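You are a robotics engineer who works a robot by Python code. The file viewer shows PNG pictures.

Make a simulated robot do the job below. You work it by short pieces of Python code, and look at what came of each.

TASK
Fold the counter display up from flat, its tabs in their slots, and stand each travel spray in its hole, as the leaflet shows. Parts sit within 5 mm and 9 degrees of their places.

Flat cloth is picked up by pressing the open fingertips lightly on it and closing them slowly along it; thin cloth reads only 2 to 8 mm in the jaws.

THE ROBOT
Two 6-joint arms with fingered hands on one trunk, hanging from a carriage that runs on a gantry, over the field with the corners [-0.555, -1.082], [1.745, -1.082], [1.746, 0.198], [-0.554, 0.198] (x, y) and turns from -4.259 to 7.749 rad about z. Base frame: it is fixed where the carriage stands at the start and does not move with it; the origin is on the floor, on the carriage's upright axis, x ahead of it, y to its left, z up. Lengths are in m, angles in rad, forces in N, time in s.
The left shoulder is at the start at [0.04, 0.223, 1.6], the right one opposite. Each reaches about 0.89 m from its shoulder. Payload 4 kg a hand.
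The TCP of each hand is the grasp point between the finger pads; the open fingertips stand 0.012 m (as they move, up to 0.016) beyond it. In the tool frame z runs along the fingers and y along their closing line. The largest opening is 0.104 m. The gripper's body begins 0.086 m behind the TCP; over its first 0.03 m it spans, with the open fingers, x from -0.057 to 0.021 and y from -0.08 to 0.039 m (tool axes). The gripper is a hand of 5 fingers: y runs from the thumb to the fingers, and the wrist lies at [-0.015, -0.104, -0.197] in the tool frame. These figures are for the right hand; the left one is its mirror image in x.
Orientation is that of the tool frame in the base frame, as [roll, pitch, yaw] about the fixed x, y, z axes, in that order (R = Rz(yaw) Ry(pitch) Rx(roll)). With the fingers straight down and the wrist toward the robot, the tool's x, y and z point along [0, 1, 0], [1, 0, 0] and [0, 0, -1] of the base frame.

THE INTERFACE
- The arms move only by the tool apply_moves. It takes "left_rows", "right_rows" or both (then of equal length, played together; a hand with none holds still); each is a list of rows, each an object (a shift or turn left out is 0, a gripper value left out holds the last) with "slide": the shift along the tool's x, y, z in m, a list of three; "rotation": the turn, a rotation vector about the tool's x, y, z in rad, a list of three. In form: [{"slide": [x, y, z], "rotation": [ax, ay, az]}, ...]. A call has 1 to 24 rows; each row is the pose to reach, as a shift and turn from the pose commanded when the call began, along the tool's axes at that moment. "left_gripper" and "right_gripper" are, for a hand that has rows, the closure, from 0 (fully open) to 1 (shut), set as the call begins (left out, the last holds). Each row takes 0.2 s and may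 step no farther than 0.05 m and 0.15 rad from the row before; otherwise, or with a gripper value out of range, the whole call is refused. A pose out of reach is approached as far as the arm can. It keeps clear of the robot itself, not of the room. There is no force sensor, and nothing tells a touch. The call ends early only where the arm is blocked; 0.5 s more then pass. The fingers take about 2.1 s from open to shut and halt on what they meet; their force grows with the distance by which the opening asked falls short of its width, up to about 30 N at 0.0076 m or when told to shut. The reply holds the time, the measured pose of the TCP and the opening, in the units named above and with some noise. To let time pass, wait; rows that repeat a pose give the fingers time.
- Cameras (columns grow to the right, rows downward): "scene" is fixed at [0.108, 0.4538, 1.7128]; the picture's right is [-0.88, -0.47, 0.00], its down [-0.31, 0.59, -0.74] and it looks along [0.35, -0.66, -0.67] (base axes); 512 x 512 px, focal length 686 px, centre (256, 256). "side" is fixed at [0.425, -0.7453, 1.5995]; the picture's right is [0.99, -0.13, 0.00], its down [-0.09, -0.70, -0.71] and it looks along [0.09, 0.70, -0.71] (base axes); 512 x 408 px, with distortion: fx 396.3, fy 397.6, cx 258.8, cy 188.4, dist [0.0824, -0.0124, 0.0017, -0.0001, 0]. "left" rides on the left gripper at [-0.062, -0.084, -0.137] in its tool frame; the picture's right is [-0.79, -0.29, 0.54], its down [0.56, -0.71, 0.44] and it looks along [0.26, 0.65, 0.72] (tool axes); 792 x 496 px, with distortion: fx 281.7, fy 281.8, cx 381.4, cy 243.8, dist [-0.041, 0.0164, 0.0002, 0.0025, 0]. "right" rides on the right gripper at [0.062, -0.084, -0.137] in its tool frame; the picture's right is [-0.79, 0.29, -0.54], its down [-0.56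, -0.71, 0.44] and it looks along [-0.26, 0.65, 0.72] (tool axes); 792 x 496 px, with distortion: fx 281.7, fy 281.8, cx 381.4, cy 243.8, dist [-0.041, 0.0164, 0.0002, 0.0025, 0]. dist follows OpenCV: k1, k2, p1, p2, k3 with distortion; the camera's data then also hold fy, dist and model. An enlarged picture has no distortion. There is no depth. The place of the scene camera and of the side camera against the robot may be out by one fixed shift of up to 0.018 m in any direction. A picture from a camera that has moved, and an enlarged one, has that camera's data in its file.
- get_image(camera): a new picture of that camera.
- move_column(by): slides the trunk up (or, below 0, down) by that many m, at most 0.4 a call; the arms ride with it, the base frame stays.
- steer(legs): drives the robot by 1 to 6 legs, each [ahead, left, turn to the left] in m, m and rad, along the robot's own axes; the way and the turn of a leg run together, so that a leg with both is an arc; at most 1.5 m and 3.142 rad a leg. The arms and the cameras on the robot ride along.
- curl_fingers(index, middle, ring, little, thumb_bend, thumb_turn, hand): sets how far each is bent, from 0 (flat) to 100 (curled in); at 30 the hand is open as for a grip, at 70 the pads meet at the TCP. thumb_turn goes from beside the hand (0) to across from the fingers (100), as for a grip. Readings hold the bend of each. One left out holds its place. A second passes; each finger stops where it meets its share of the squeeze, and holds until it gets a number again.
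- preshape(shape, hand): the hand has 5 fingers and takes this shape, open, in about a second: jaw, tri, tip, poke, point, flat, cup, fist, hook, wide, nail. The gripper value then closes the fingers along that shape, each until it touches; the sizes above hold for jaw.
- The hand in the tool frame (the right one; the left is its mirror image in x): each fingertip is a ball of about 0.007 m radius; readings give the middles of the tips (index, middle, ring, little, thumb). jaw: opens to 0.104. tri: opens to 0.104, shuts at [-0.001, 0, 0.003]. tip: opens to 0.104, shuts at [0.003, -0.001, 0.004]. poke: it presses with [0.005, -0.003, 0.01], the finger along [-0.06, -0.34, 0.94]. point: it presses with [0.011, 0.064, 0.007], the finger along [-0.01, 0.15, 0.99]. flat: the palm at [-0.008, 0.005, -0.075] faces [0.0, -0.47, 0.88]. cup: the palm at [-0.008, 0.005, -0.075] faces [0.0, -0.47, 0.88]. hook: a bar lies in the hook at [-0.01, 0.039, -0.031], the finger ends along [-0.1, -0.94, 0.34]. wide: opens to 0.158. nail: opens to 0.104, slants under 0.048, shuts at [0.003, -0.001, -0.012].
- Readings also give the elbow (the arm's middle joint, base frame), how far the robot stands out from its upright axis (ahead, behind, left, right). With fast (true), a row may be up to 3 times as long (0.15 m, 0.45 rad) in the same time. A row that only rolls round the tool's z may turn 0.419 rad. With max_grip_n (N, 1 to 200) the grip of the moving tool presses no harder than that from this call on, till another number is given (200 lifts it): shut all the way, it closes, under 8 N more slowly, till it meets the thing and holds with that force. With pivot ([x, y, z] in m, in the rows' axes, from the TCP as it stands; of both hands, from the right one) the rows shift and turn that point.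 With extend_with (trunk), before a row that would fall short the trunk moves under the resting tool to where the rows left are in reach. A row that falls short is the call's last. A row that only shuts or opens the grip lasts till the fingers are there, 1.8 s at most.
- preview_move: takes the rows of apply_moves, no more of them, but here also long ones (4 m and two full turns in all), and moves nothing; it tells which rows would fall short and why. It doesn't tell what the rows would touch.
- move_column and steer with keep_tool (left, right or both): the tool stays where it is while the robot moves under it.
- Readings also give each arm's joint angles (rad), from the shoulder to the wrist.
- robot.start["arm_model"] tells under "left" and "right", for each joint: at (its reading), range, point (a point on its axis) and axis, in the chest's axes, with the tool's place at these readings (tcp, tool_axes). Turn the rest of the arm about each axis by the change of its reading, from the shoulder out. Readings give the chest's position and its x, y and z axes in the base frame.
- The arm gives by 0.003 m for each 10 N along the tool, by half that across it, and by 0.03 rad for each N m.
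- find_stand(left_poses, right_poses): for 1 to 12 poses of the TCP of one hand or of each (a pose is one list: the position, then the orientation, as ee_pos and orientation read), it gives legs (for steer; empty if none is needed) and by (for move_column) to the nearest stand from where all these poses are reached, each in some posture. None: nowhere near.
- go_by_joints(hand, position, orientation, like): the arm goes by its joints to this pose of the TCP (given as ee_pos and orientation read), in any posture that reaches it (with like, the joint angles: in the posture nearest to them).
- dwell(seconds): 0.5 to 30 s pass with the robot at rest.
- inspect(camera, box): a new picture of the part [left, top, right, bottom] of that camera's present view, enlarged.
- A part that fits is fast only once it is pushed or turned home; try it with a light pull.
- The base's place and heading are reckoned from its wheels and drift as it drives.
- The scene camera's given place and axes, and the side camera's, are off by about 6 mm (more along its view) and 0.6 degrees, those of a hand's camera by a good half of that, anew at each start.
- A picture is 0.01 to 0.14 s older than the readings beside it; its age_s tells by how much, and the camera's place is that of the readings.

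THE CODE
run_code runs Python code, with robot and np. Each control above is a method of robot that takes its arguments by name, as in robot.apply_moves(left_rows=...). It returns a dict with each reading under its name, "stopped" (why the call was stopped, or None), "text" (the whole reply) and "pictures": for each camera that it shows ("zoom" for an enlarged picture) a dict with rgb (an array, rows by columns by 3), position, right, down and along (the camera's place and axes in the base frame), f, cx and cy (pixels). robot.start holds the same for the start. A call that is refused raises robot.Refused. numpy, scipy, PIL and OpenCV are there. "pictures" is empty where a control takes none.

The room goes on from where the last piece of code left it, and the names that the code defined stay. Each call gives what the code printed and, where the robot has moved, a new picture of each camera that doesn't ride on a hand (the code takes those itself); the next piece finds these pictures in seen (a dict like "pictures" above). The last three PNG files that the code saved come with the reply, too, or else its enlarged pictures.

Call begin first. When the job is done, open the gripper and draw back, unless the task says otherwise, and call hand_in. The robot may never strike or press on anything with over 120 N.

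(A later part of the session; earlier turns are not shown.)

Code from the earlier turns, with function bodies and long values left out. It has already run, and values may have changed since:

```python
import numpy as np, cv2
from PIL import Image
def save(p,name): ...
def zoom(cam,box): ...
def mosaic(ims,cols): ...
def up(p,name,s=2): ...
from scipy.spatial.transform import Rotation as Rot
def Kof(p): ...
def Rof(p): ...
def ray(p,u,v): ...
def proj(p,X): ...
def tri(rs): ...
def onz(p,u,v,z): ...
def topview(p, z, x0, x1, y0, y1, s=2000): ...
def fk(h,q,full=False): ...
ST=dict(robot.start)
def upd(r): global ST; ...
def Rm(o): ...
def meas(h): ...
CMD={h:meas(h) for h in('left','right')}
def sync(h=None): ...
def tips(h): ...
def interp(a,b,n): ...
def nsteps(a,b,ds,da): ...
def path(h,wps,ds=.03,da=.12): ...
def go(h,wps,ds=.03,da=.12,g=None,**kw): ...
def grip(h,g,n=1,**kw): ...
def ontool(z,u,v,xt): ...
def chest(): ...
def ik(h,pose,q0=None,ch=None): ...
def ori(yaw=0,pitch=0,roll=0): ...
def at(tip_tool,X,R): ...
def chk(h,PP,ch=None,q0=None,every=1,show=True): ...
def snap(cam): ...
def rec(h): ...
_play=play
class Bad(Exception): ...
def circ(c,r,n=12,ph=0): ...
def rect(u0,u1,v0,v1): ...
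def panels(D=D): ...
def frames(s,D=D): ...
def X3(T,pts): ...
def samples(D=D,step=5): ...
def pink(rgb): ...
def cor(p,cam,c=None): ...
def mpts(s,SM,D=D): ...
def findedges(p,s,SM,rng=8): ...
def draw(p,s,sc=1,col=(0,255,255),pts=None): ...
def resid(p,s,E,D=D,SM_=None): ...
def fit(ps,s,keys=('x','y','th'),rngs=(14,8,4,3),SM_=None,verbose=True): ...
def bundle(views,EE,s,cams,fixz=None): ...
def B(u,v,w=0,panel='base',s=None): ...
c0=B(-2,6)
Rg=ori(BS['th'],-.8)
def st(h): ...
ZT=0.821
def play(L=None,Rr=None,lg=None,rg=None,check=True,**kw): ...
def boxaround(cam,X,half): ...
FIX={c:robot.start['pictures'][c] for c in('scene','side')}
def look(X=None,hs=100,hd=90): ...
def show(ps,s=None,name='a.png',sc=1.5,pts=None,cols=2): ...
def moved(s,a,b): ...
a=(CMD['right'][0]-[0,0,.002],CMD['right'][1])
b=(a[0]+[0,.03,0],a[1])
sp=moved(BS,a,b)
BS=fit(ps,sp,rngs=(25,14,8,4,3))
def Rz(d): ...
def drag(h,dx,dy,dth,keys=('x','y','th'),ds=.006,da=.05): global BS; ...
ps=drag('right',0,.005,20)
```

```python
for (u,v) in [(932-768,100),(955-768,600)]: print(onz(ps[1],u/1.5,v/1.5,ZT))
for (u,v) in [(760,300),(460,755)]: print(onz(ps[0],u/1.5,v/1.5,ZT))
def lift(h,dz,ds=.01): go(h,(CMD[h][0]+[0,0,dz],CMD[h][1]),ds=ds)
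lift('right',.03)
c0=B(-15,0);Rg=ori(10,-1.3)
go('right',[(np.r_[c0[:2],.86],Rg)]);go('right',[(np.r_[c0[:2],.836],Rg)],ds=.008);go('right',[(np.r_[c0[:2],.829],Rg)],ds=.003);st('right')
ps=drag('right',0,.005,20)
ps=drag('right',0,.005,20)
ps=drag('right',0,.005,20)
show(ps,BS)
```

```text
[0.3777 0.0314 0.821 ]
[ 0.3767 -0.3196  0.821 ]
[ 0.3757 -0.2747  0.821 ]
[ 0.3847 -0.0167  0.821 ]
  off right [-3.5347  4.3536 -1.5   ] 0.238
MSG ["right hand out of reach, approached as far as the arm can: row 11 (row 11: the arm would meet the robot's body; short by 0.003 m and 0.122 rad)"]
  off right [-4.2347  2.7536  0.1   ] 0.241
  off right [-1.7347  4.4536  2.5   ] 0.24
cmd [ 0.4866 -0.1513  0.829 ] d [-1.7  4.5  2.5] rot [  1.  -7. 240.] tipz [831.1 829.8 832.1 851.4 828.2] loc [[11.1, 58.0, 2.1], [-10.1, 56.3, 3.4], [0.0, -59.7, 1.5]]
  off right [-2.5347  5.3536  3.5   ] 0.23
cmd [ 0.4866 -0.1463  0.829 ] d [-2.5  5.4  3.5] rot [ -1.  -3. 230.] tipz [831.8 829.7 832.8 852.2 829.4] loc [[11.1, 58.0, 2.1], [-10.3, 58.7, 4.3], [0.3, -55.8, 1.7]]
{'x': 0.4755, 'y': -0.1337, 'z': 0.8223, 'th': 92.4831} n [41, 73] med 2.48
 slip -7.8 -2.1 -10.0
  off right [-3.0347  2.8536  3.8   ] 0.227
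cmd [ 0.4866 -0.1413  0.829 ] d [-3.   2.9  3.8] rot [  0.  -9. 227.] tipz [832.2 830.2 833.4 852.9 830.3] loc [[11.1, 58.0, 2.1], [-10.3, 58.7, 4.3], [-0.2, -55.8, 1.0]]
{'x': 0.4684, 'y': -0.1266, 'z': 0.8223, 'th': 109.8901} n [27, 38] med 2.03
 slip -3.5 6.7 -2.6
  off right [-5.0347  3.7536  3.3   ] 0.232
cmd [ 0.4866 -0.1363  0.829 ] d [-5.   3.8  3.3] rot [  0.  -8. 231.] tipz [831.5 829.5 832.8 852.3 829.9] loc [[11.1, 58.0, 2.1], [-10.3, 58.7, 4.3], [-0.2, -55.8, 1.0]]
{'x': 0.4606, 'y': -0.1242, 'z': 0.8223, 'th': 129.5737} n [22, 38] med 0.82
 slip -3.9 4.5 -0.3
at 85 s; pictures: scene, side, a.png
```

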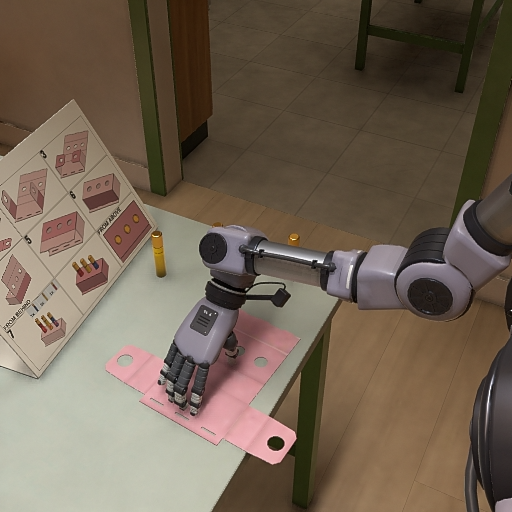

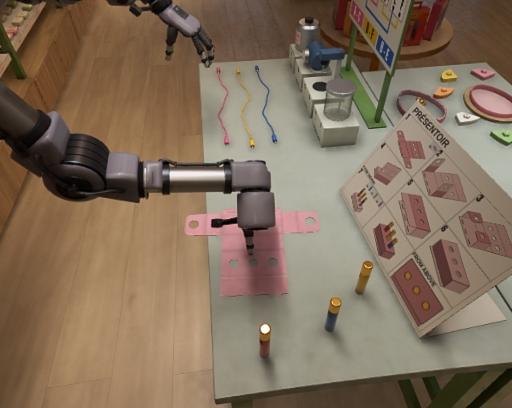

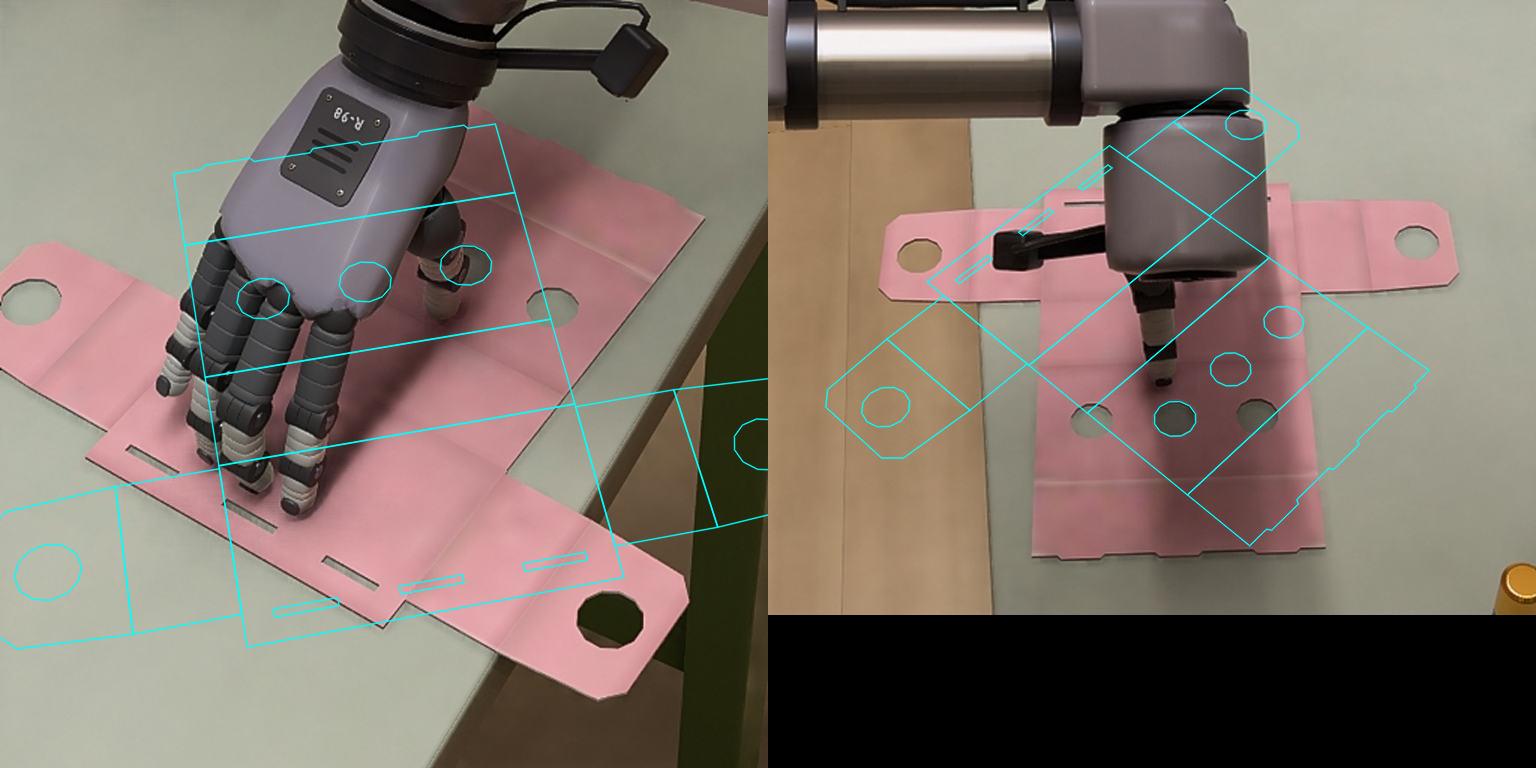

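```python
def rows_for(h,PP,base=None):
    p0,R0_=CMD[h] if base is None else base
    return [{'slide':[float(x) for x in R0_.T@(p-p0)],'rotation':[float(x) for x in Rot.from_matrix(R0_.T@R).as_rotvec()]} for p,R in PP]
def preview(L=None,Rr=None):
    a={}
    for h,PP in(('left',L),('right',Rr)):
        if PP is not None:
            idx=np.unique(np.round(np.linspace(0,len(PP)-1,min(24,len(PP)))).astype(int));a[h+'_rows']=rows_for(h,[PP[i] for i in idx])
    return robot.preview_move(**a)['text']
sync('right');lift('right',.03)
print(preview(Rr=path('right',[(np.array([.487,-.15,.86]),ori(10,0))])))
print(preview(Rr=path('right',[(np.array([.487,-.15,.87]),ori(40,0))])))
print(preview(Rr=path('right',[(np.array([.487,-.15,.87]),ori(125,0))])))
print(ST['right_joint angles'])
ps=look();BS=fit(ps,dict(BS,x=.4886,y=-.1364,th=83.5),rngs=(25,14,8,4,3))
```

```text
right hand would fall short: row 10, 11 (row 10: the arm would meet the robot's body; short by 0.002 m and 0.122 rad; the last pose is in reach with the trunk moved by 0.1 m; with extend_with the robot looks for a place from which the rows are in reach)
right fingertips at the last pose, as now bent (base frame): [[0.54, -0.129, 0.851], [0.545, -0.149, 0.851], [0.549, -0.17, 0.853], [0.549, -0.194, 0.873], [0.426, -0.161, 0.855]]
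every row is in reach
right fingertips at the last pose, as now bent (base frame): [[0.523, -0.104, 0.861], [0.537, -0.119, 0.861], [0.551, -0.136, 0.863], [0.563, -0.156, 0.882], [0.44, -0.189, 0.865]]
every row is in reach
right fingertips at the last pose, as now bent (base frame): [[0.443, -0.109, 0.862], [0.46, -0.096, 0.862], [0.477, -0.084, 0.864], [0.499, -0.073, 0.882], [0.52, -0.199, 0.864]]
[0.314, -0.065, 0.0, 1.22, 0.6, -1.461, -1.484]
{'x': 0.4865, 'y': -0.1344, 'z': 0.8223, 'th': 84.7182} n [211, 243] med 0.29
at 89 s; pictures: scene, side, 136_zoom.png, 137_zoom.png
```

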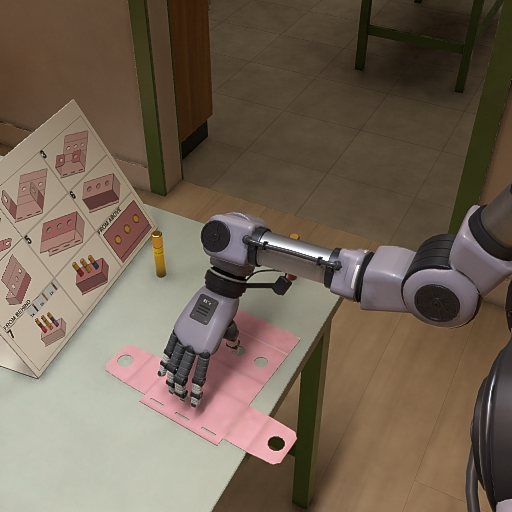

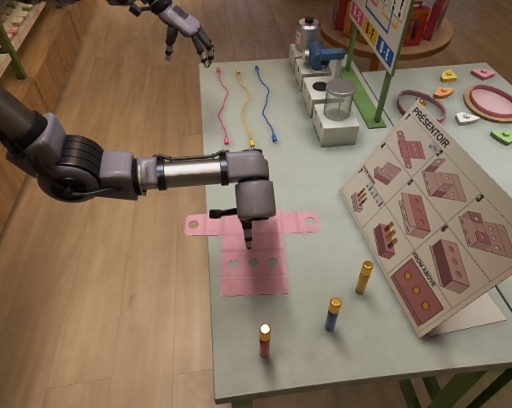

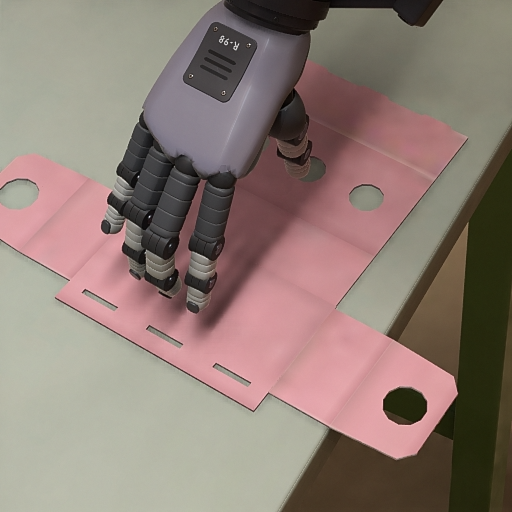

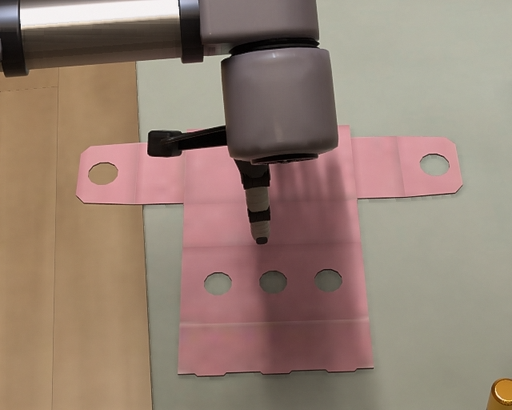

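```python
def play(L=None,Rr=None,lg=None,rg=None,check=True,free=False,**kw):
    n=len(L if L is not None else Rr);r=None
    if check:
        t=preview(L,Rr)
        if not t.startswith('every row is in reach'): print(t[:600]);raise Bad('preview')
    for i in range(0,n,24):
        r=_play(L=None if L is None else L[i:i+24],Rr=None if Rr is None else Rr[i:i+24],lg=lg if i==0 else None,rg=rg if i==0 else None,**kw)
        extra=[l for l in r['text'].split('\n') if not l.startswith(('clock','left_','right_','trunk','robot x','stands','chest','right joints allow','left joints allow'))]
        if extra: print('MSG',extra)
        if r.get('stopped'): raise Bad('stopped')
        for h,PP in(('left',L),('right',Rr)):
            if PP is not None and (np.linalg.norm(meas(h)[0]-CMD[h][0])>.012 or any('out of reach' in l for l in extra)): sync(h);raise Bad(h+' fell short')
    if free:
        for h,PP in(('left',L),('right',Rr)):
            if PP is not None:
                p,R=meas(h);c=CMD[h];CMD[h]=(c[0]+.35*(p-c[0]),Rot.from_rotvec(.3*Rot.from_matrix(R@c[1].T).as_rotvec()).as_matrix()@c[1])
    return r
c0=B(-15,0);Rg=ori(30,-1.3)
for z in(.87,.862,.855,.848,.842):
    go('right',[(np.r_[c0[:2],z],Rg)],free=True);st('right')
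for z in(.834,.831,.8285): go('right',[(np.r_[c0[:2],z],Rg)],ds=.003);st('right')
ps=drag('right',0,.005,15)
show(ps,BS)
```

```text
cmd [ 0.4848 -0.1496  0.8687] d [-0.6 -0.5 -2.5] rot [-4.  7. -0.] tipz [864.8 863.2 865.7 885.  864. ] loc [[11.1, 58.0, 2.1], [-10.2, 58.2, 3.7], [0.2, -59.6, 1.5]]
  off right [-1.2533  0.2786 -4.3   ] 0.011
cmd [ 0.4847 -0.1493  0.8605] d [-0.8  0.2 -2.8] rot [-4.  6.  2.] tipz [856.3 854.7 857.2 876.6 855.5] loc [[11.1, 58.0, 2.1], [-10.2, 58.2, 3.7], [0.2, -59.6, 1.5]]
cmd [ 0.4847 -0.1494  0.8545] d [-0.8 -0.1 -0.9] rot [-3.  1.  3.] tipz [852.5 851.  853.6 873.  851. ] loc [[11.1, 58.0, 2.1], [-10.2, 58.2, 3.7], [0.2, -59.6, 1.5]]
cmd [ 0.485  -0.1495  0.8474] d [-0.4 -0.2 -1.1] rot [-3.  1.  3.] tipz [845.2 843.7 846.3 865.7 843.7] loc [[11.1, 58.0, 2.1], [-10.2, 58.2, 3.7], [0.2, -59.6, 1.5]]
cmd [ 0.485  -0.1495  0.8419] d [-0.2 -0.2 -0.2] rot [-2.  2.  3.] tipz [840.7 839.1 841.6 861.  839.1] loc [[11.1, 58.0, 2.1], [-10.2, 58.2, 3.7], [0.2, -59.6, 1.5]]
cmd [ 0.4852 -0.1494  0.834 ] d [-0.3  0.6 -1.3] rot [-3.  3.  5.] tipz [831.7 830.1 832.6 852.  830.1] loc [[11.1, 58.0, 2.1], [-10.2, 58.2, 3.7], [0.2, -59.6, 1.5]]
cmd [ 0.4852 -0.1494  0.831 ] d [0.3 0.3 0.9] rot [-1.  1.  4.] tipz [831.1 829.5 832.  851.3 829.1] loc [[11.1, 58.0, 2.1], [-10.2, 58.2, 3.7], [0.2, -59.6, 1.5]]
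cmd [ 0.4852 -0.1494  0.8285] d [0.7 0.3 3.1] rot [ 6. -9.  1.] tipz [831.5 829.7 832.3 851.6 828.1] loc [[11.1, 58.0, 2.1], [-9.6, 58.5, 3.9], [0.2, -59.6, 1.5]]
cmd [ 0.4852 -0.1444  0.8285] d [1.8 0.8 3. ] rot [ 3. -3. -3.] tipz [830.9 828.4 831.9 851.2 829.1] loc [[11.1, 58.0, 2.1], [-9.9, 59.9, 4.7], [0.5, -57.0, 0.9]]
{'x': 0.4873, 'y': -0.1339, 'z': 0.8223, 'th': 85.3172} n [192, 243] med 0.33
 slip 4.7 -4.3 -14.4
at 100 s; pictures: scene, side, a.png
```

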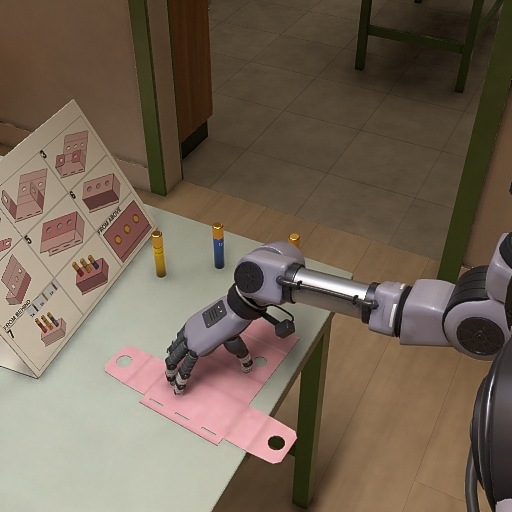

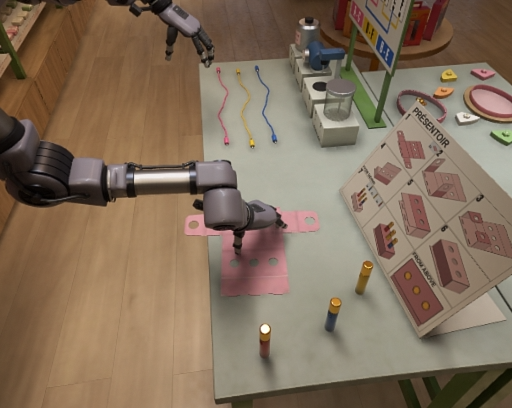

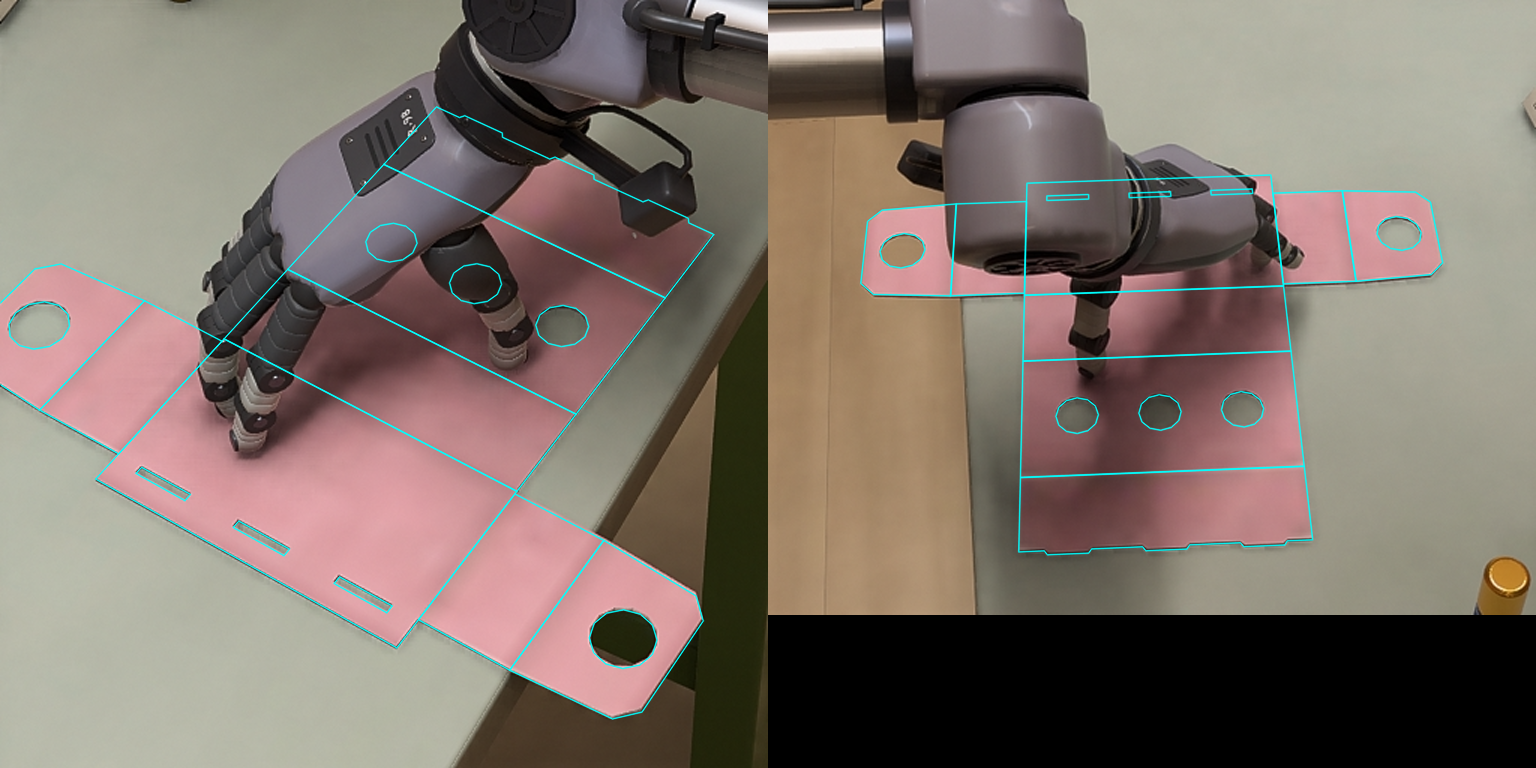

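```python
lift('right',.02)
ft=np.array(ST['right_fingertips']);th_l=ft[4];ix_l=ft[0]
Pth=B(-84,0);Pix=B(-8,-88)
d=Pix-Pth;dl=ix_l-th_l
yaw=np.degrees(np.arctan2(d[1],d[0])-np.arctan2(dl[0],dl[1]));print(yaw,np.linalg.norm(d[:2]),np.linalg.norm(dl[:2]))
Rg=ori(yaw,-.3,-3)
print((Rg@ft.T).T)
for z in(.855,.845,.838):
    go('right',at(th_l,np.r_[Pth[:2],z],Rg),free=True);st('right')
for z in(.831,.828): go('right',at(th_l,np.r_[Pth[:2],z],Rg),ds=.003);st('right')
ps=look(hs=70,hd=70);show(ps,None,pts=tips('right'))
```

```text
30.758434457474152 0.11627553482998908 0.11852092642229894
[[ 0.0442  0.0391 -0.0024]
 [ 0.0555  0.0221 -0.0036]
 [ 0.0662  0.004   0.0007]
 [ 0.0744 -0.0179  0.0213]
 [-0.0515 -0.0307 -0.0006]]
cmd [ 0.532  -0.186   0.8548] d [-0.   1.9 -1.4] rot [2. 1. 3.] tipz [851.1 849.8 854.  874.6 850.9] loc [[11.1, 58.0, 2.1], [-9.2, 59.0, 4.4], [-1.0, -59.8, 2.2]]
cmd [ 0.5316 -0.187   0.8453] d [-0.8 -0.  -0.5] rot [2. 1. 3.] tipz [842.5 841.2 845.4 866.  842.3] loc [[11.1, 58.0, 2.1], [-9.2, 59.0, 4.4], [-1.0, -59.8, 2.2]]
cmd [ 0.5318 -0.1867  0.8384] d [-0.4  0.4 -0.3] rot [ 3.  2. -4.] tipz [835.7 834.4 838.6 859.1 835.7] loc [[11.1, 58.0, 2.1], [-9.2, 59.0, 4.4], [-1.0, -59.8, 2.2]]
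cmd [ 0.532  -0.1869  0.8316] d [1.  0.2 0.7] rot [ 3.  2. -2.] tipz [829.9 828.6 832.9 853.4 829.9] loc [[11.1, 58.0, 2.1], [-9.2, 59.0, 4.4], [-1.0, -59.8, 2.2]]
cmd [ 0.532  -0.1869  0.8286] d [ 0.9 -0.1  1.3] rot [ 7. -2. -5.] tipz [827.9 826.6 830.8 851.2 827.1] loc [[11.1, 58.0, 2.1], [-9.2, 59.0, 4.4], [-1.0, -59.8, 2.2]]
at 107 s; pictures: scene, side, a.png
```

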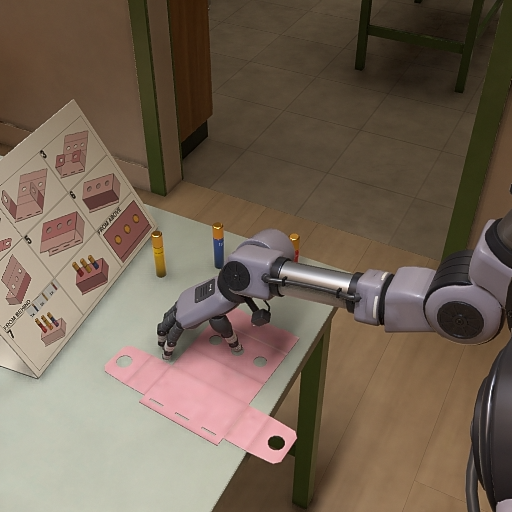

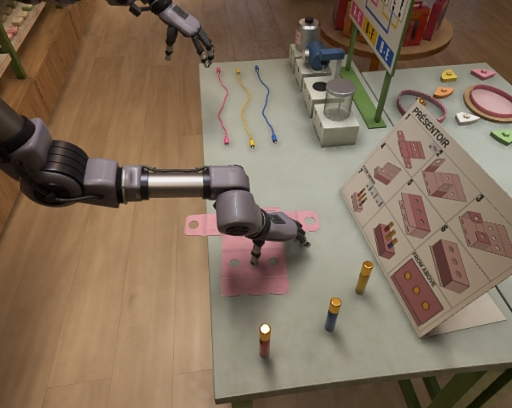

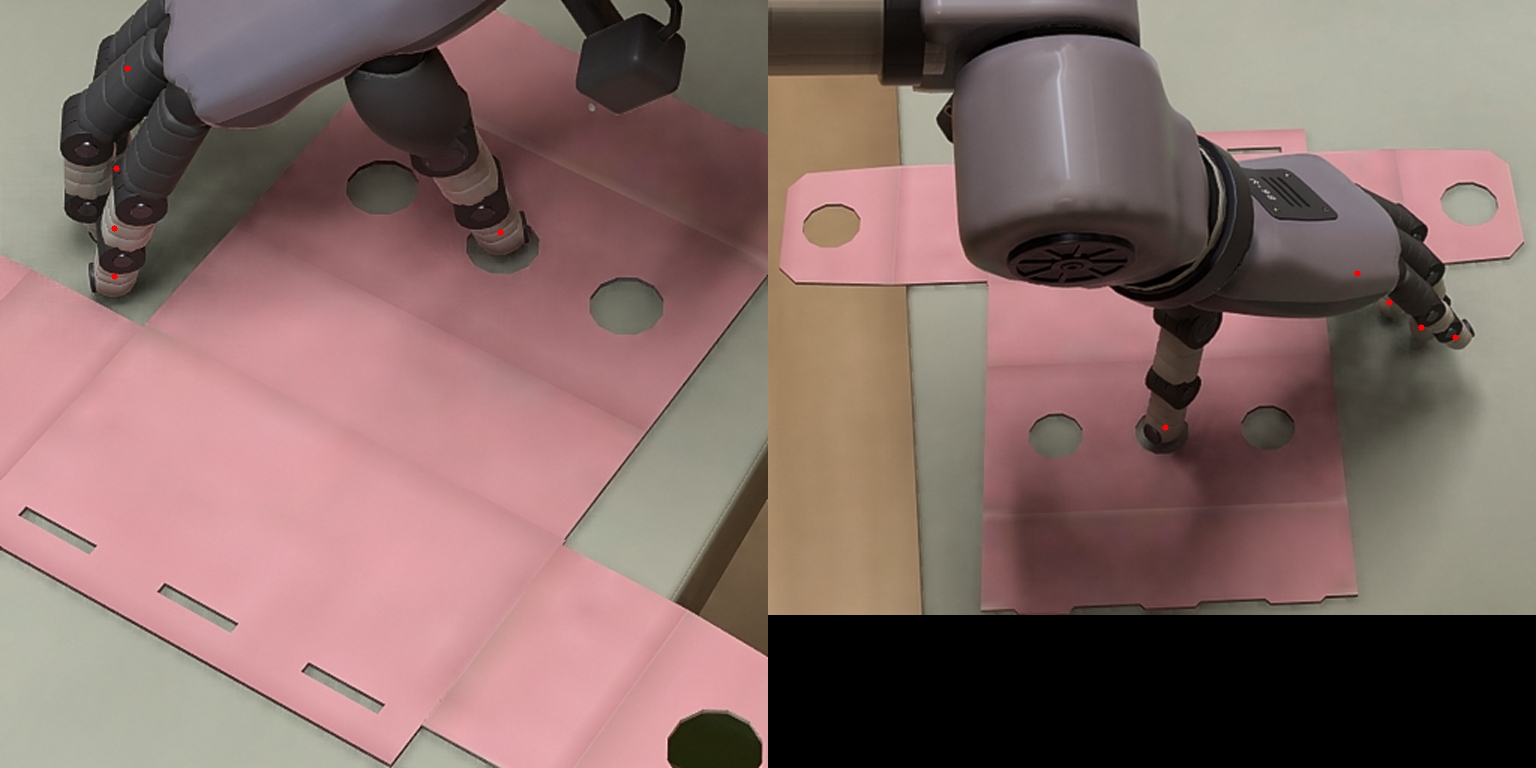

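```python
def turn(h,dth,dx=0,dy=0,c=None,keys=('x','y','th'),da=.05,ds=.006):
    global BS
    a=CMD[h];c=np.array([BS['x'],BS['y'],0]) if c is None else c
    n=max(1,int(np.ceil(max(abs(np.radians(dth))/da,np.hypot(dx,dy)/ds))))
    PP=[(c+Rz(dth*t)@(a[0]-c)+np.array([dx,dy,0])*t,Rz(dth*t)@a[1]) for t in np.arange(1,n+1)/n]
    play(L=PP) if h=='left' else play(Rr=PP)
    st(h);sp=moved(BS,a,PP[-1]);BS=sp;ps=look();BS=fit(ps,sp,keys,rngs=(25,14,8,4,3));print(' slip',round((BS['x']-sp['x'])*1000,1),round((BS['y']-sp['y'])*1000,1),round(BS['th']-sp['th'],1));return ps
lift('right',-.001)
ps=turn('right',15)
show(ps,BS)
```

```text
off right [ 1.5755 -2.6249  3.3863] 0.007
cmd [ 0.5442 -0.1736  0.8276] d [ 1.6 -2.6  3.4] rot [ 3. -6. -3.] tipz [829.  827.8 832.2 852.8 829.6] loc [[11.1, 58.0, 2.1], [-9.2, 59.0, 4.4], [-0.3, -60.0, 0.7]]
{'x': 0.4892, 'y': -0.1331, 'z': 0.8223, 'th': 95.9741} n [229, 227] med 0.3
 slip 1.9 0.8 -4.3
at 109 s; pictures: scene, side, a.png
```

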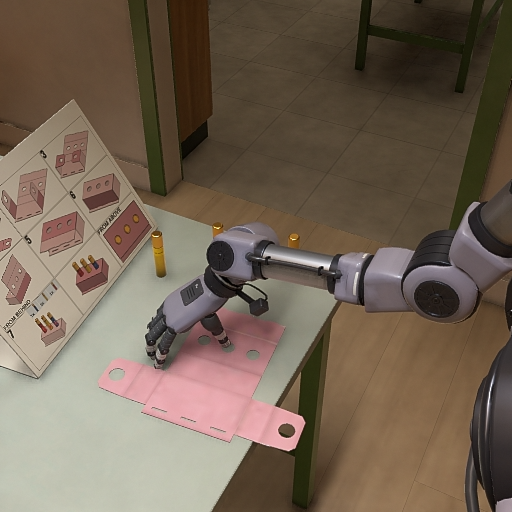

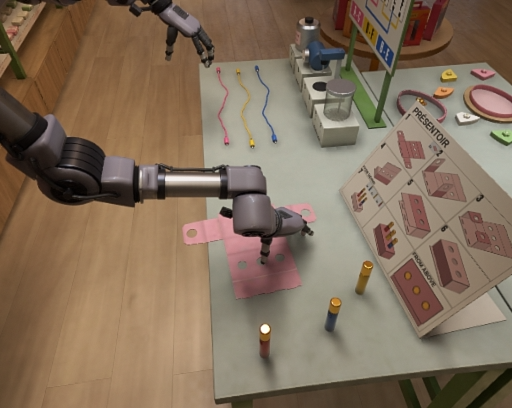

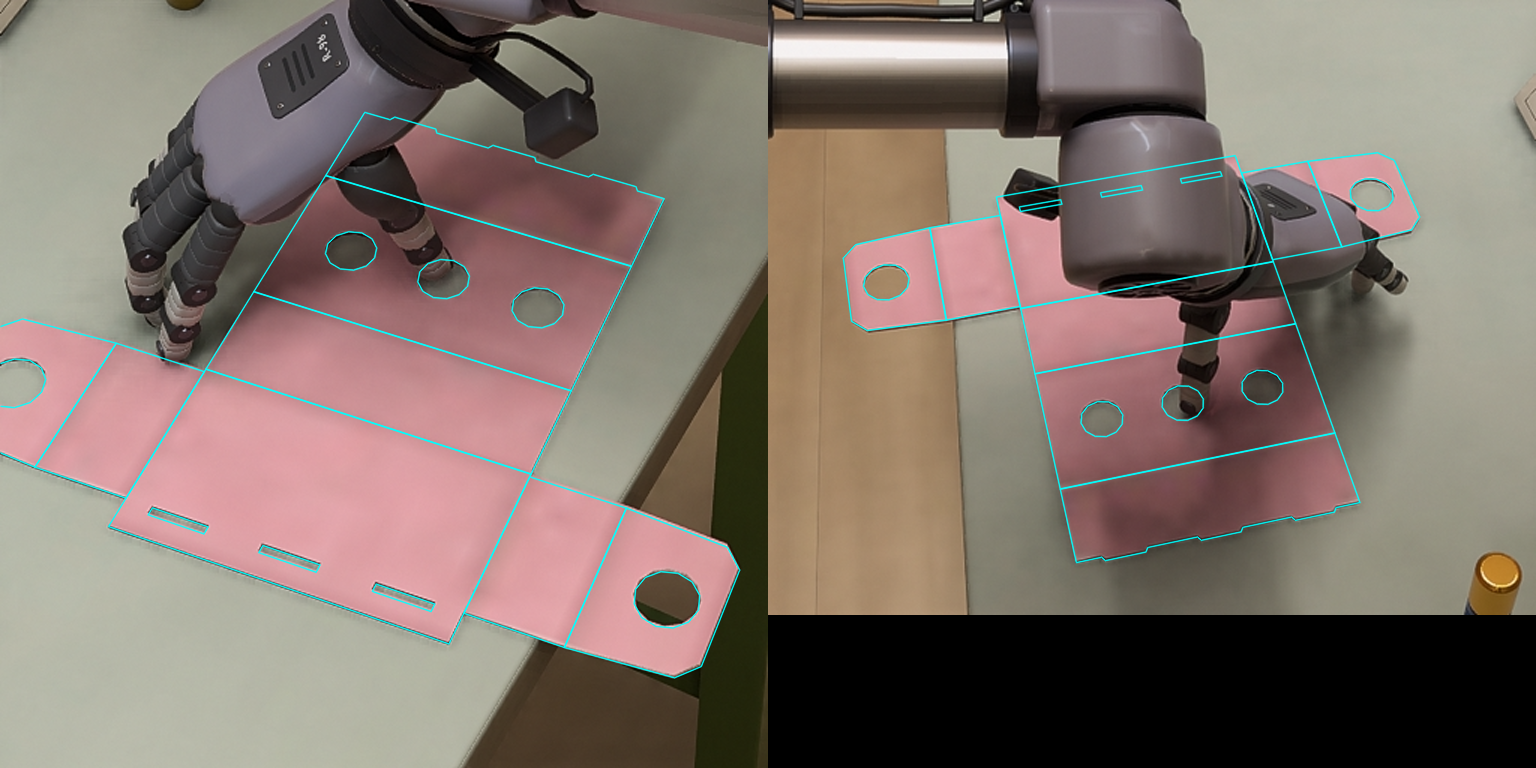

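```python
ps=turn('right',20,-.01,.003)
ps=turn('right',20,-.015,.003)
ps=turn('right',20,-.015,.0)
show(ps,BS)
```

```text
off right [ 3.4403 -1.7722  2.3863] 0.016
cmd [ 0.5448 -0.1493  0.8276] d [ 3.4 -1.8  2.4] rot [  8. -11. -10.] tipz [828.2 827.1 831.6 852.3 828.3] loc [[11.1, 58.0, 2.1], [-9.2, 59.0, 4.4], [-0.3, -60.0, 0.7]]
{'x': 0.4816, 'y': -0.1298, 'z': 0.8223, 'th': 114.9969} n [202, 222] med 0.29
 slip 2.3 0.3 -1.0
  off right [ 3.4691 -2.4553  2.6863] 0.011
cmd [ 0.5326 -0.1235  0.8276] d [ 3.5 -2.5  2.7] rot [ 7.  1. -8.] tipz [828.  827.1 831.4 851.9 828.8] loc [[10.4, 56.3, 2.5], [-9.2, 59.0, 4.4], [-0.2, -58.6, 0.8]]
{'x': 0.4661, 'y': -0.1292, 'z': 0.8223, 'th': 135.0255} n [191, 229] med 0.33
 slip -0.5 -2.4 0.0
  off right [ 3.5252 -0.8808  5.5863] 0.018
cmd [ 0.5117 -0.1011  0.8276] d [ 3.5 -0.9  5.6] rot [15.  6. -7.] tipz [828.6 830.5 834.8 855.3 829.5] loc [[9.8, 49.2, 5.2], [-9.2, 59.0, 4.4], [-0.1, -60.7, 2.4]]
{'x': 0.449, 'y': -0.1327, 'z': 0.8223, 'th': 149.4382} n [192, 244] med 0.37
 slip -2.1 -3.5 -5.6
at 116 s; pictures: scene, side, a.png
```

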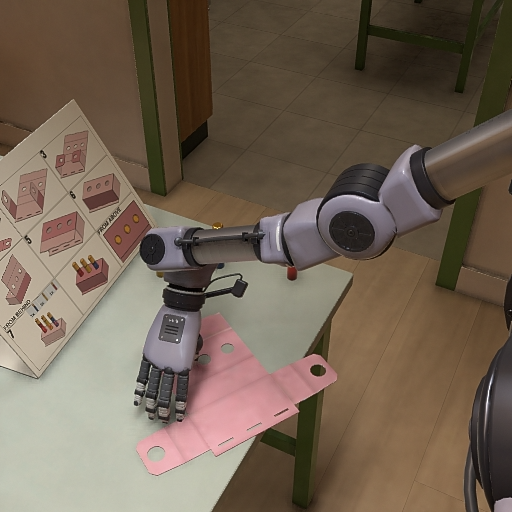

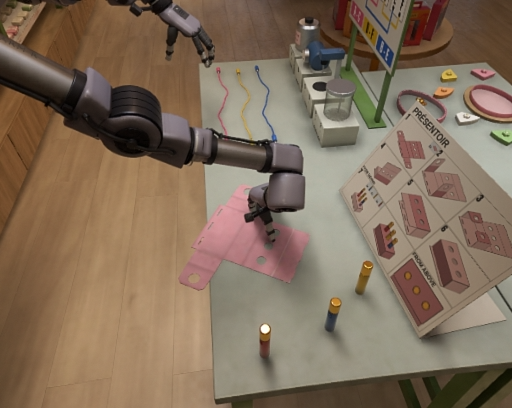

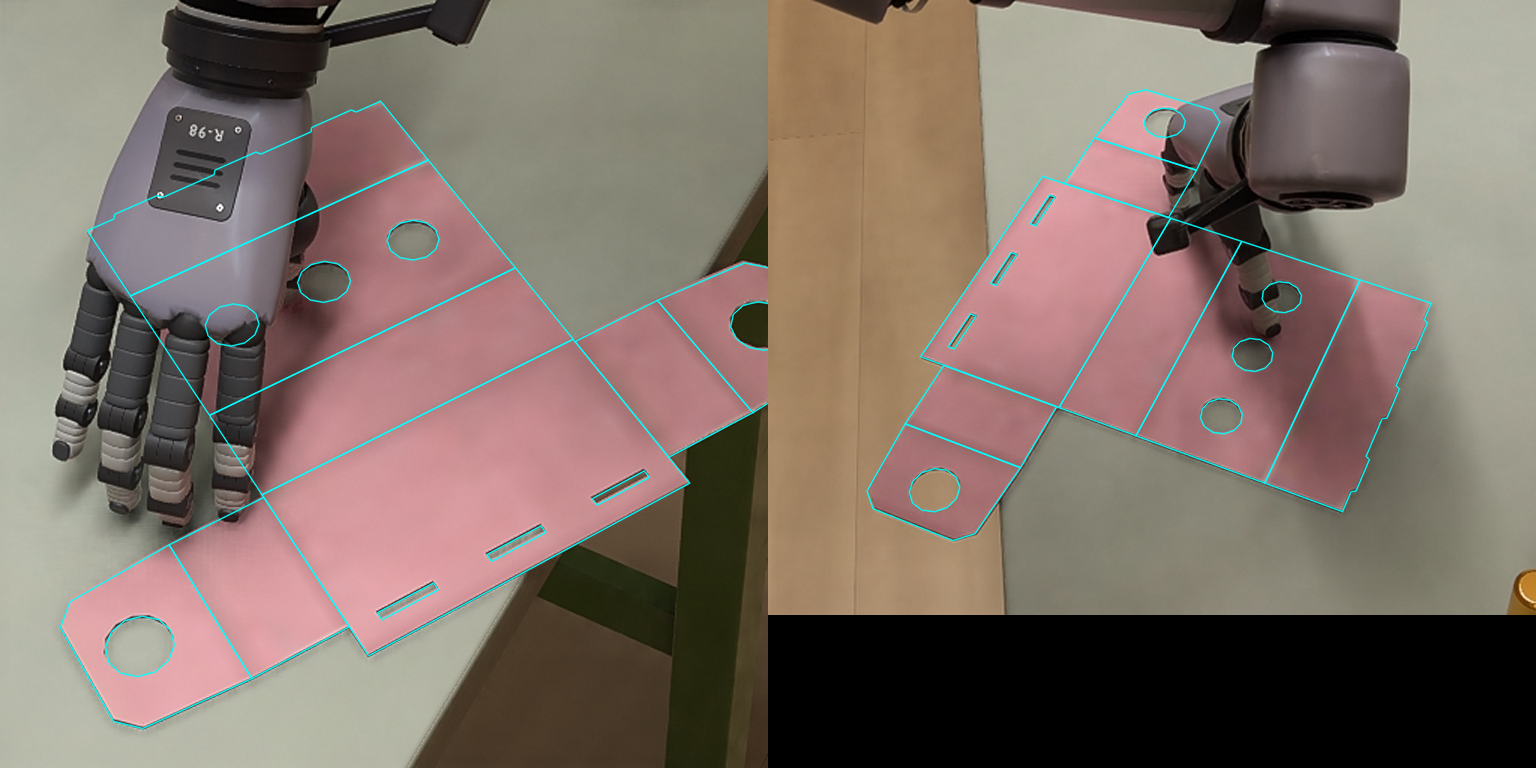

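```python
lift('right',.05)
go('right',[(np.array([.47,-.2,.97]),ori(70,0)),(np.array([.40,-.30,1.0]),ori(30,0))],free=True)
print(ST['chest position'])
ps=look();BS=fit(ps,BS)
ims=[]
for tb,tt in[(100,0),(100,35),(100,65)]:
    upd(robot.curl_fingers(hand='right',index=0,middle=100,ring=100,little=100,thumb_bend=tb,thumb_turn=tt));r=upd(robot.dwell(seconds=2.5));print(r['right_bend'],r['right_fingertips'])
    c=meas('right');pp=look(c[0]+c[1]@np.array([0,.02,-.06]),65,65);ims+=[p['rgb'] for p in pp]
Image.fromarray(mosaic(ims[0::2]+ims[1::2],3)).save('a.png')
```

```text
[-0.0001, 0.0001, 1.4507]
{'x': 0.446, 'y': -0.1328, 'z': 0.8223, 'th': 150.531} n [252, 240] med 0.42
[0.0, 100.0, 97.0, 90.0, 100.0, 0.0] [[0.0148, 0.0966, -0.0265], [-0.0097, -0.007, -0.0569], [-0.0256, -0.0157, -0.0586], [-0.0396, -0.0226, -0.0484], [0.0404, 0.044, -0.0532]]
[0.0, 100.0, 100.0, 100.0, 100.0, 35.0] [[0.0151, 0.096, -0.0233], [-0.0097, -0.007, -0.0569], [-0.0263, -0.0099, -0.0632], [-0.043, -0.011, -0.0666], [0.0349, 0.0396, -0.0422]]
[0.0, 100.0, 100.0, 100.0, 100.0, 67.0] [[0.0151, 0.096, -0.0233], [-0.0097, -0.007, -0.0569], [-0.0263, -0.0099, -0.0632], [-0.043, -0.011, -0.0666], [0.0249, 0.0357, -0.0362]]
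at 131 s; pictures: scene, side, a.png
```

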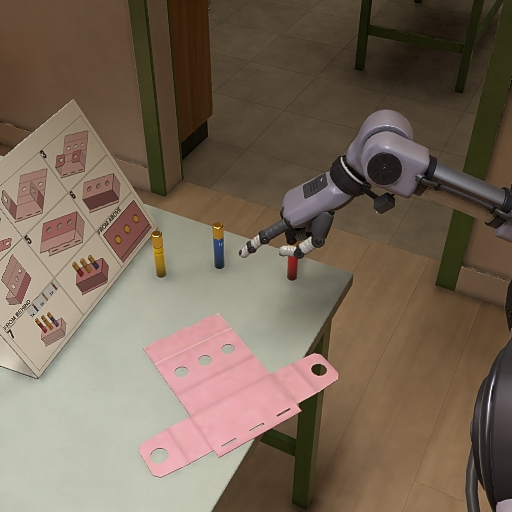

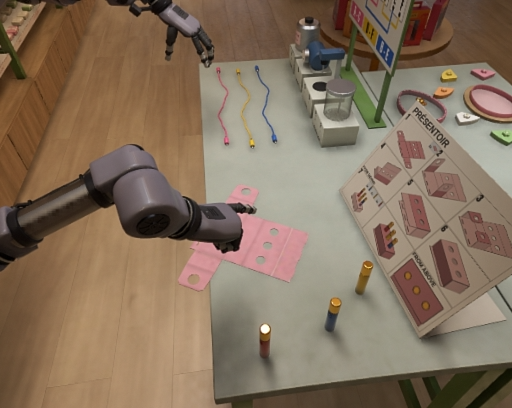

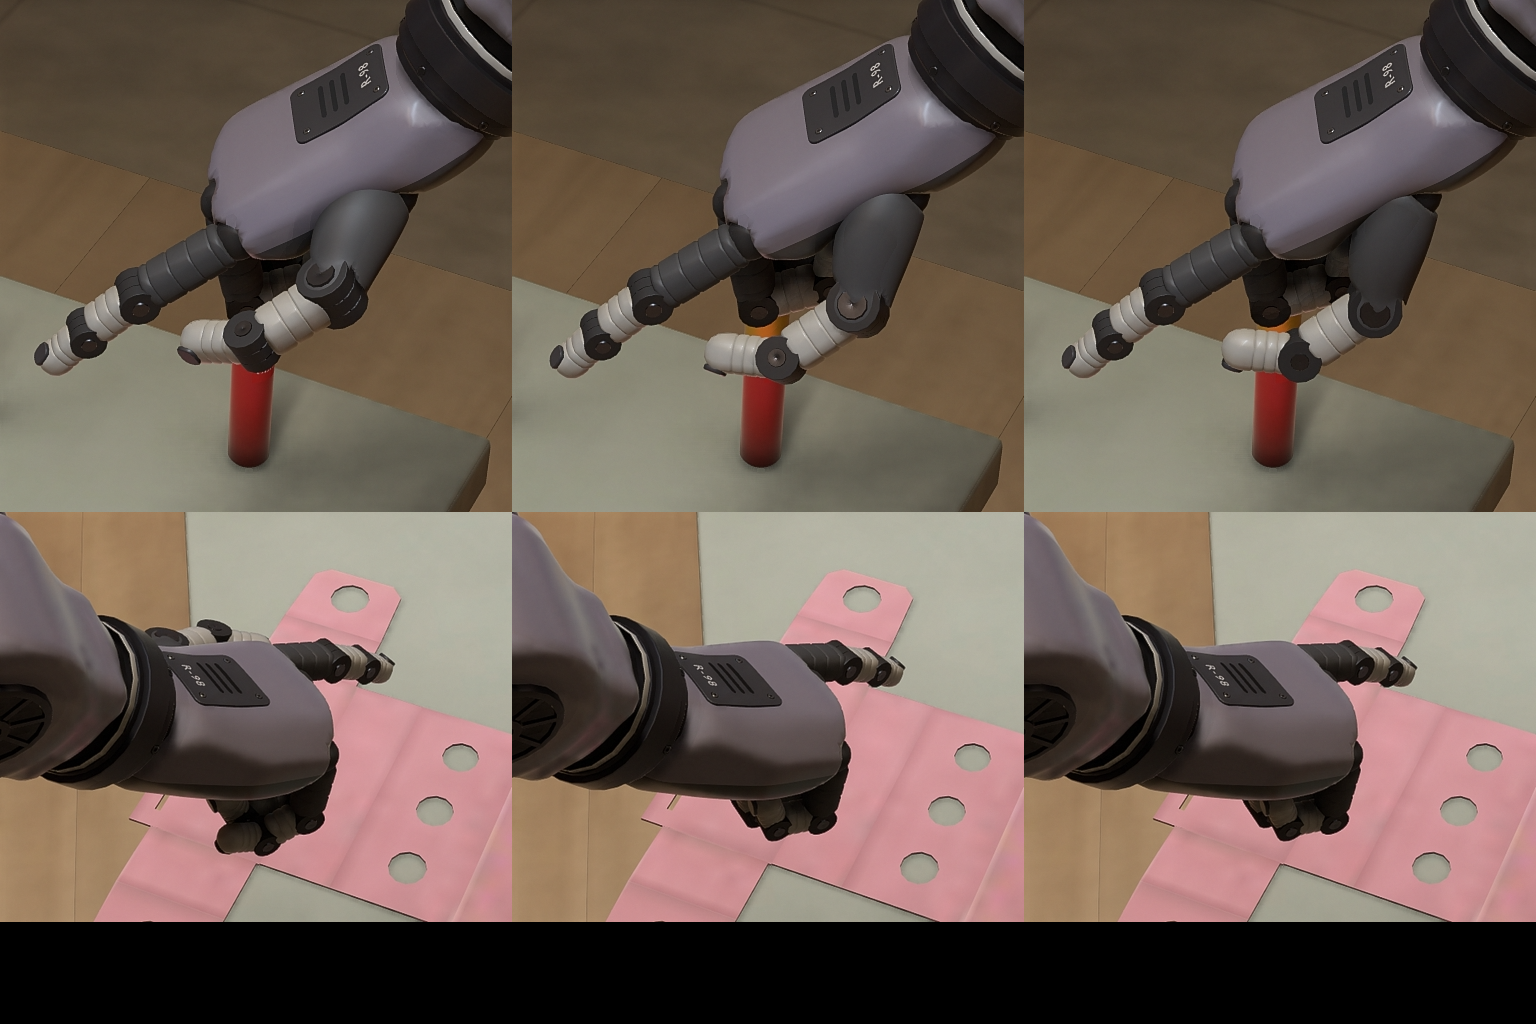

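```python
def poker(h,tt=25,wait=2.5):
    upd(robot.curl_fingers(hand=h,index=0,middle=100,ring=100,little=100,thumb_bend=100,thumb_turn=tt));return upd(robot.dwell(seconds=wait))
poker('right',wait=.5);poker('left')
def drive(dx,dy,dth=0,**kw):
    """world shift (m) and turn (deg); keeps my record of the commanded poses"""
    x,y,a=ST['robot x, y, heading'];c,s=np.cos(a),np.sin(a)
    legs=[]
    if abs(dx)+abs(dy)>0: legs.append([float(c*dx+s*dy),float(-s*dx+c*dy),0.])
    if dth: legs.append([0.,0.,float(np.radians(dth))])
    r=upd(robot.steer(legs=legs,**kw));sync();print('robot',r['robot x, y, heading'],r['chest position'],r['chest axes'][0],r['text'][:100] if r['stopped'] else '');return r
drive(-.12,-.16)
def chest(): return np.array(ST['chest position'],float),np.array(ST['chest axes'],float).T
print(ST['left_ee_pos'],ST['right_ee_pos'],ST['left_fingertips'],ST['left_joint angles'])
ims=[];CAL2=[]
for w in [(np.array([.42,.02,1.0]),ori(-35,15)),(np.array([.50,-.03,.98]),ori(-45,20)),(np.array([.47,-.06,1.04]),ori(-70,25)),(np.array([.36,-.03,.92]),ori(-40,0))]:
    try:
        go('left',w,free=True);upd(robot.dwell(seconds=.5));p=snap('left');CAL2.append(p);ims.append(draw(p,BS))
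    except Bad as e: print(e)
Image.fromarray(mosaic(ims,2)).save('a.png')
```

```text
robot [-0.1209, -0.1555, 0.0] [-0.1205, -0.158, 1.4506] [1.0, 0.0023, -0.0001] 
[0.2386, 0.1722, 1.0505] [0.2821, -0.457, 1.001] [[-0.0151, 0.0957, -0.0256], [0.0096, -0.0068, -0.0584], [0.0265, -0.0103, -0.0627], [0.0425, -0.0109, -0.0668], [-0.0355, 0.0385, -0.0462]] [-0.45, 0.787, 0.0, 2.363, 0.574, -1.089, 0.211]
left hand would fall short: row 2, 3, 4, 5, 6 (row 2: the arm would meet the robot's body; short by 0.028 m and 0.122 rad; another posture of the arm reaches the last pose; with extend_with the robot looks for a place from which the rows are in reach)
left fingertips at the last pose, as now bent (base frame): [[0.425, -0.103, 0.945], [0.362, -0.017, 0.978], [0.37, -0.003, 0.983], [0.38, 0.01, 0.987], [0.368, -0.082, 0.965]]
preview
at 145 s; pictures: scene, side, a.png
```

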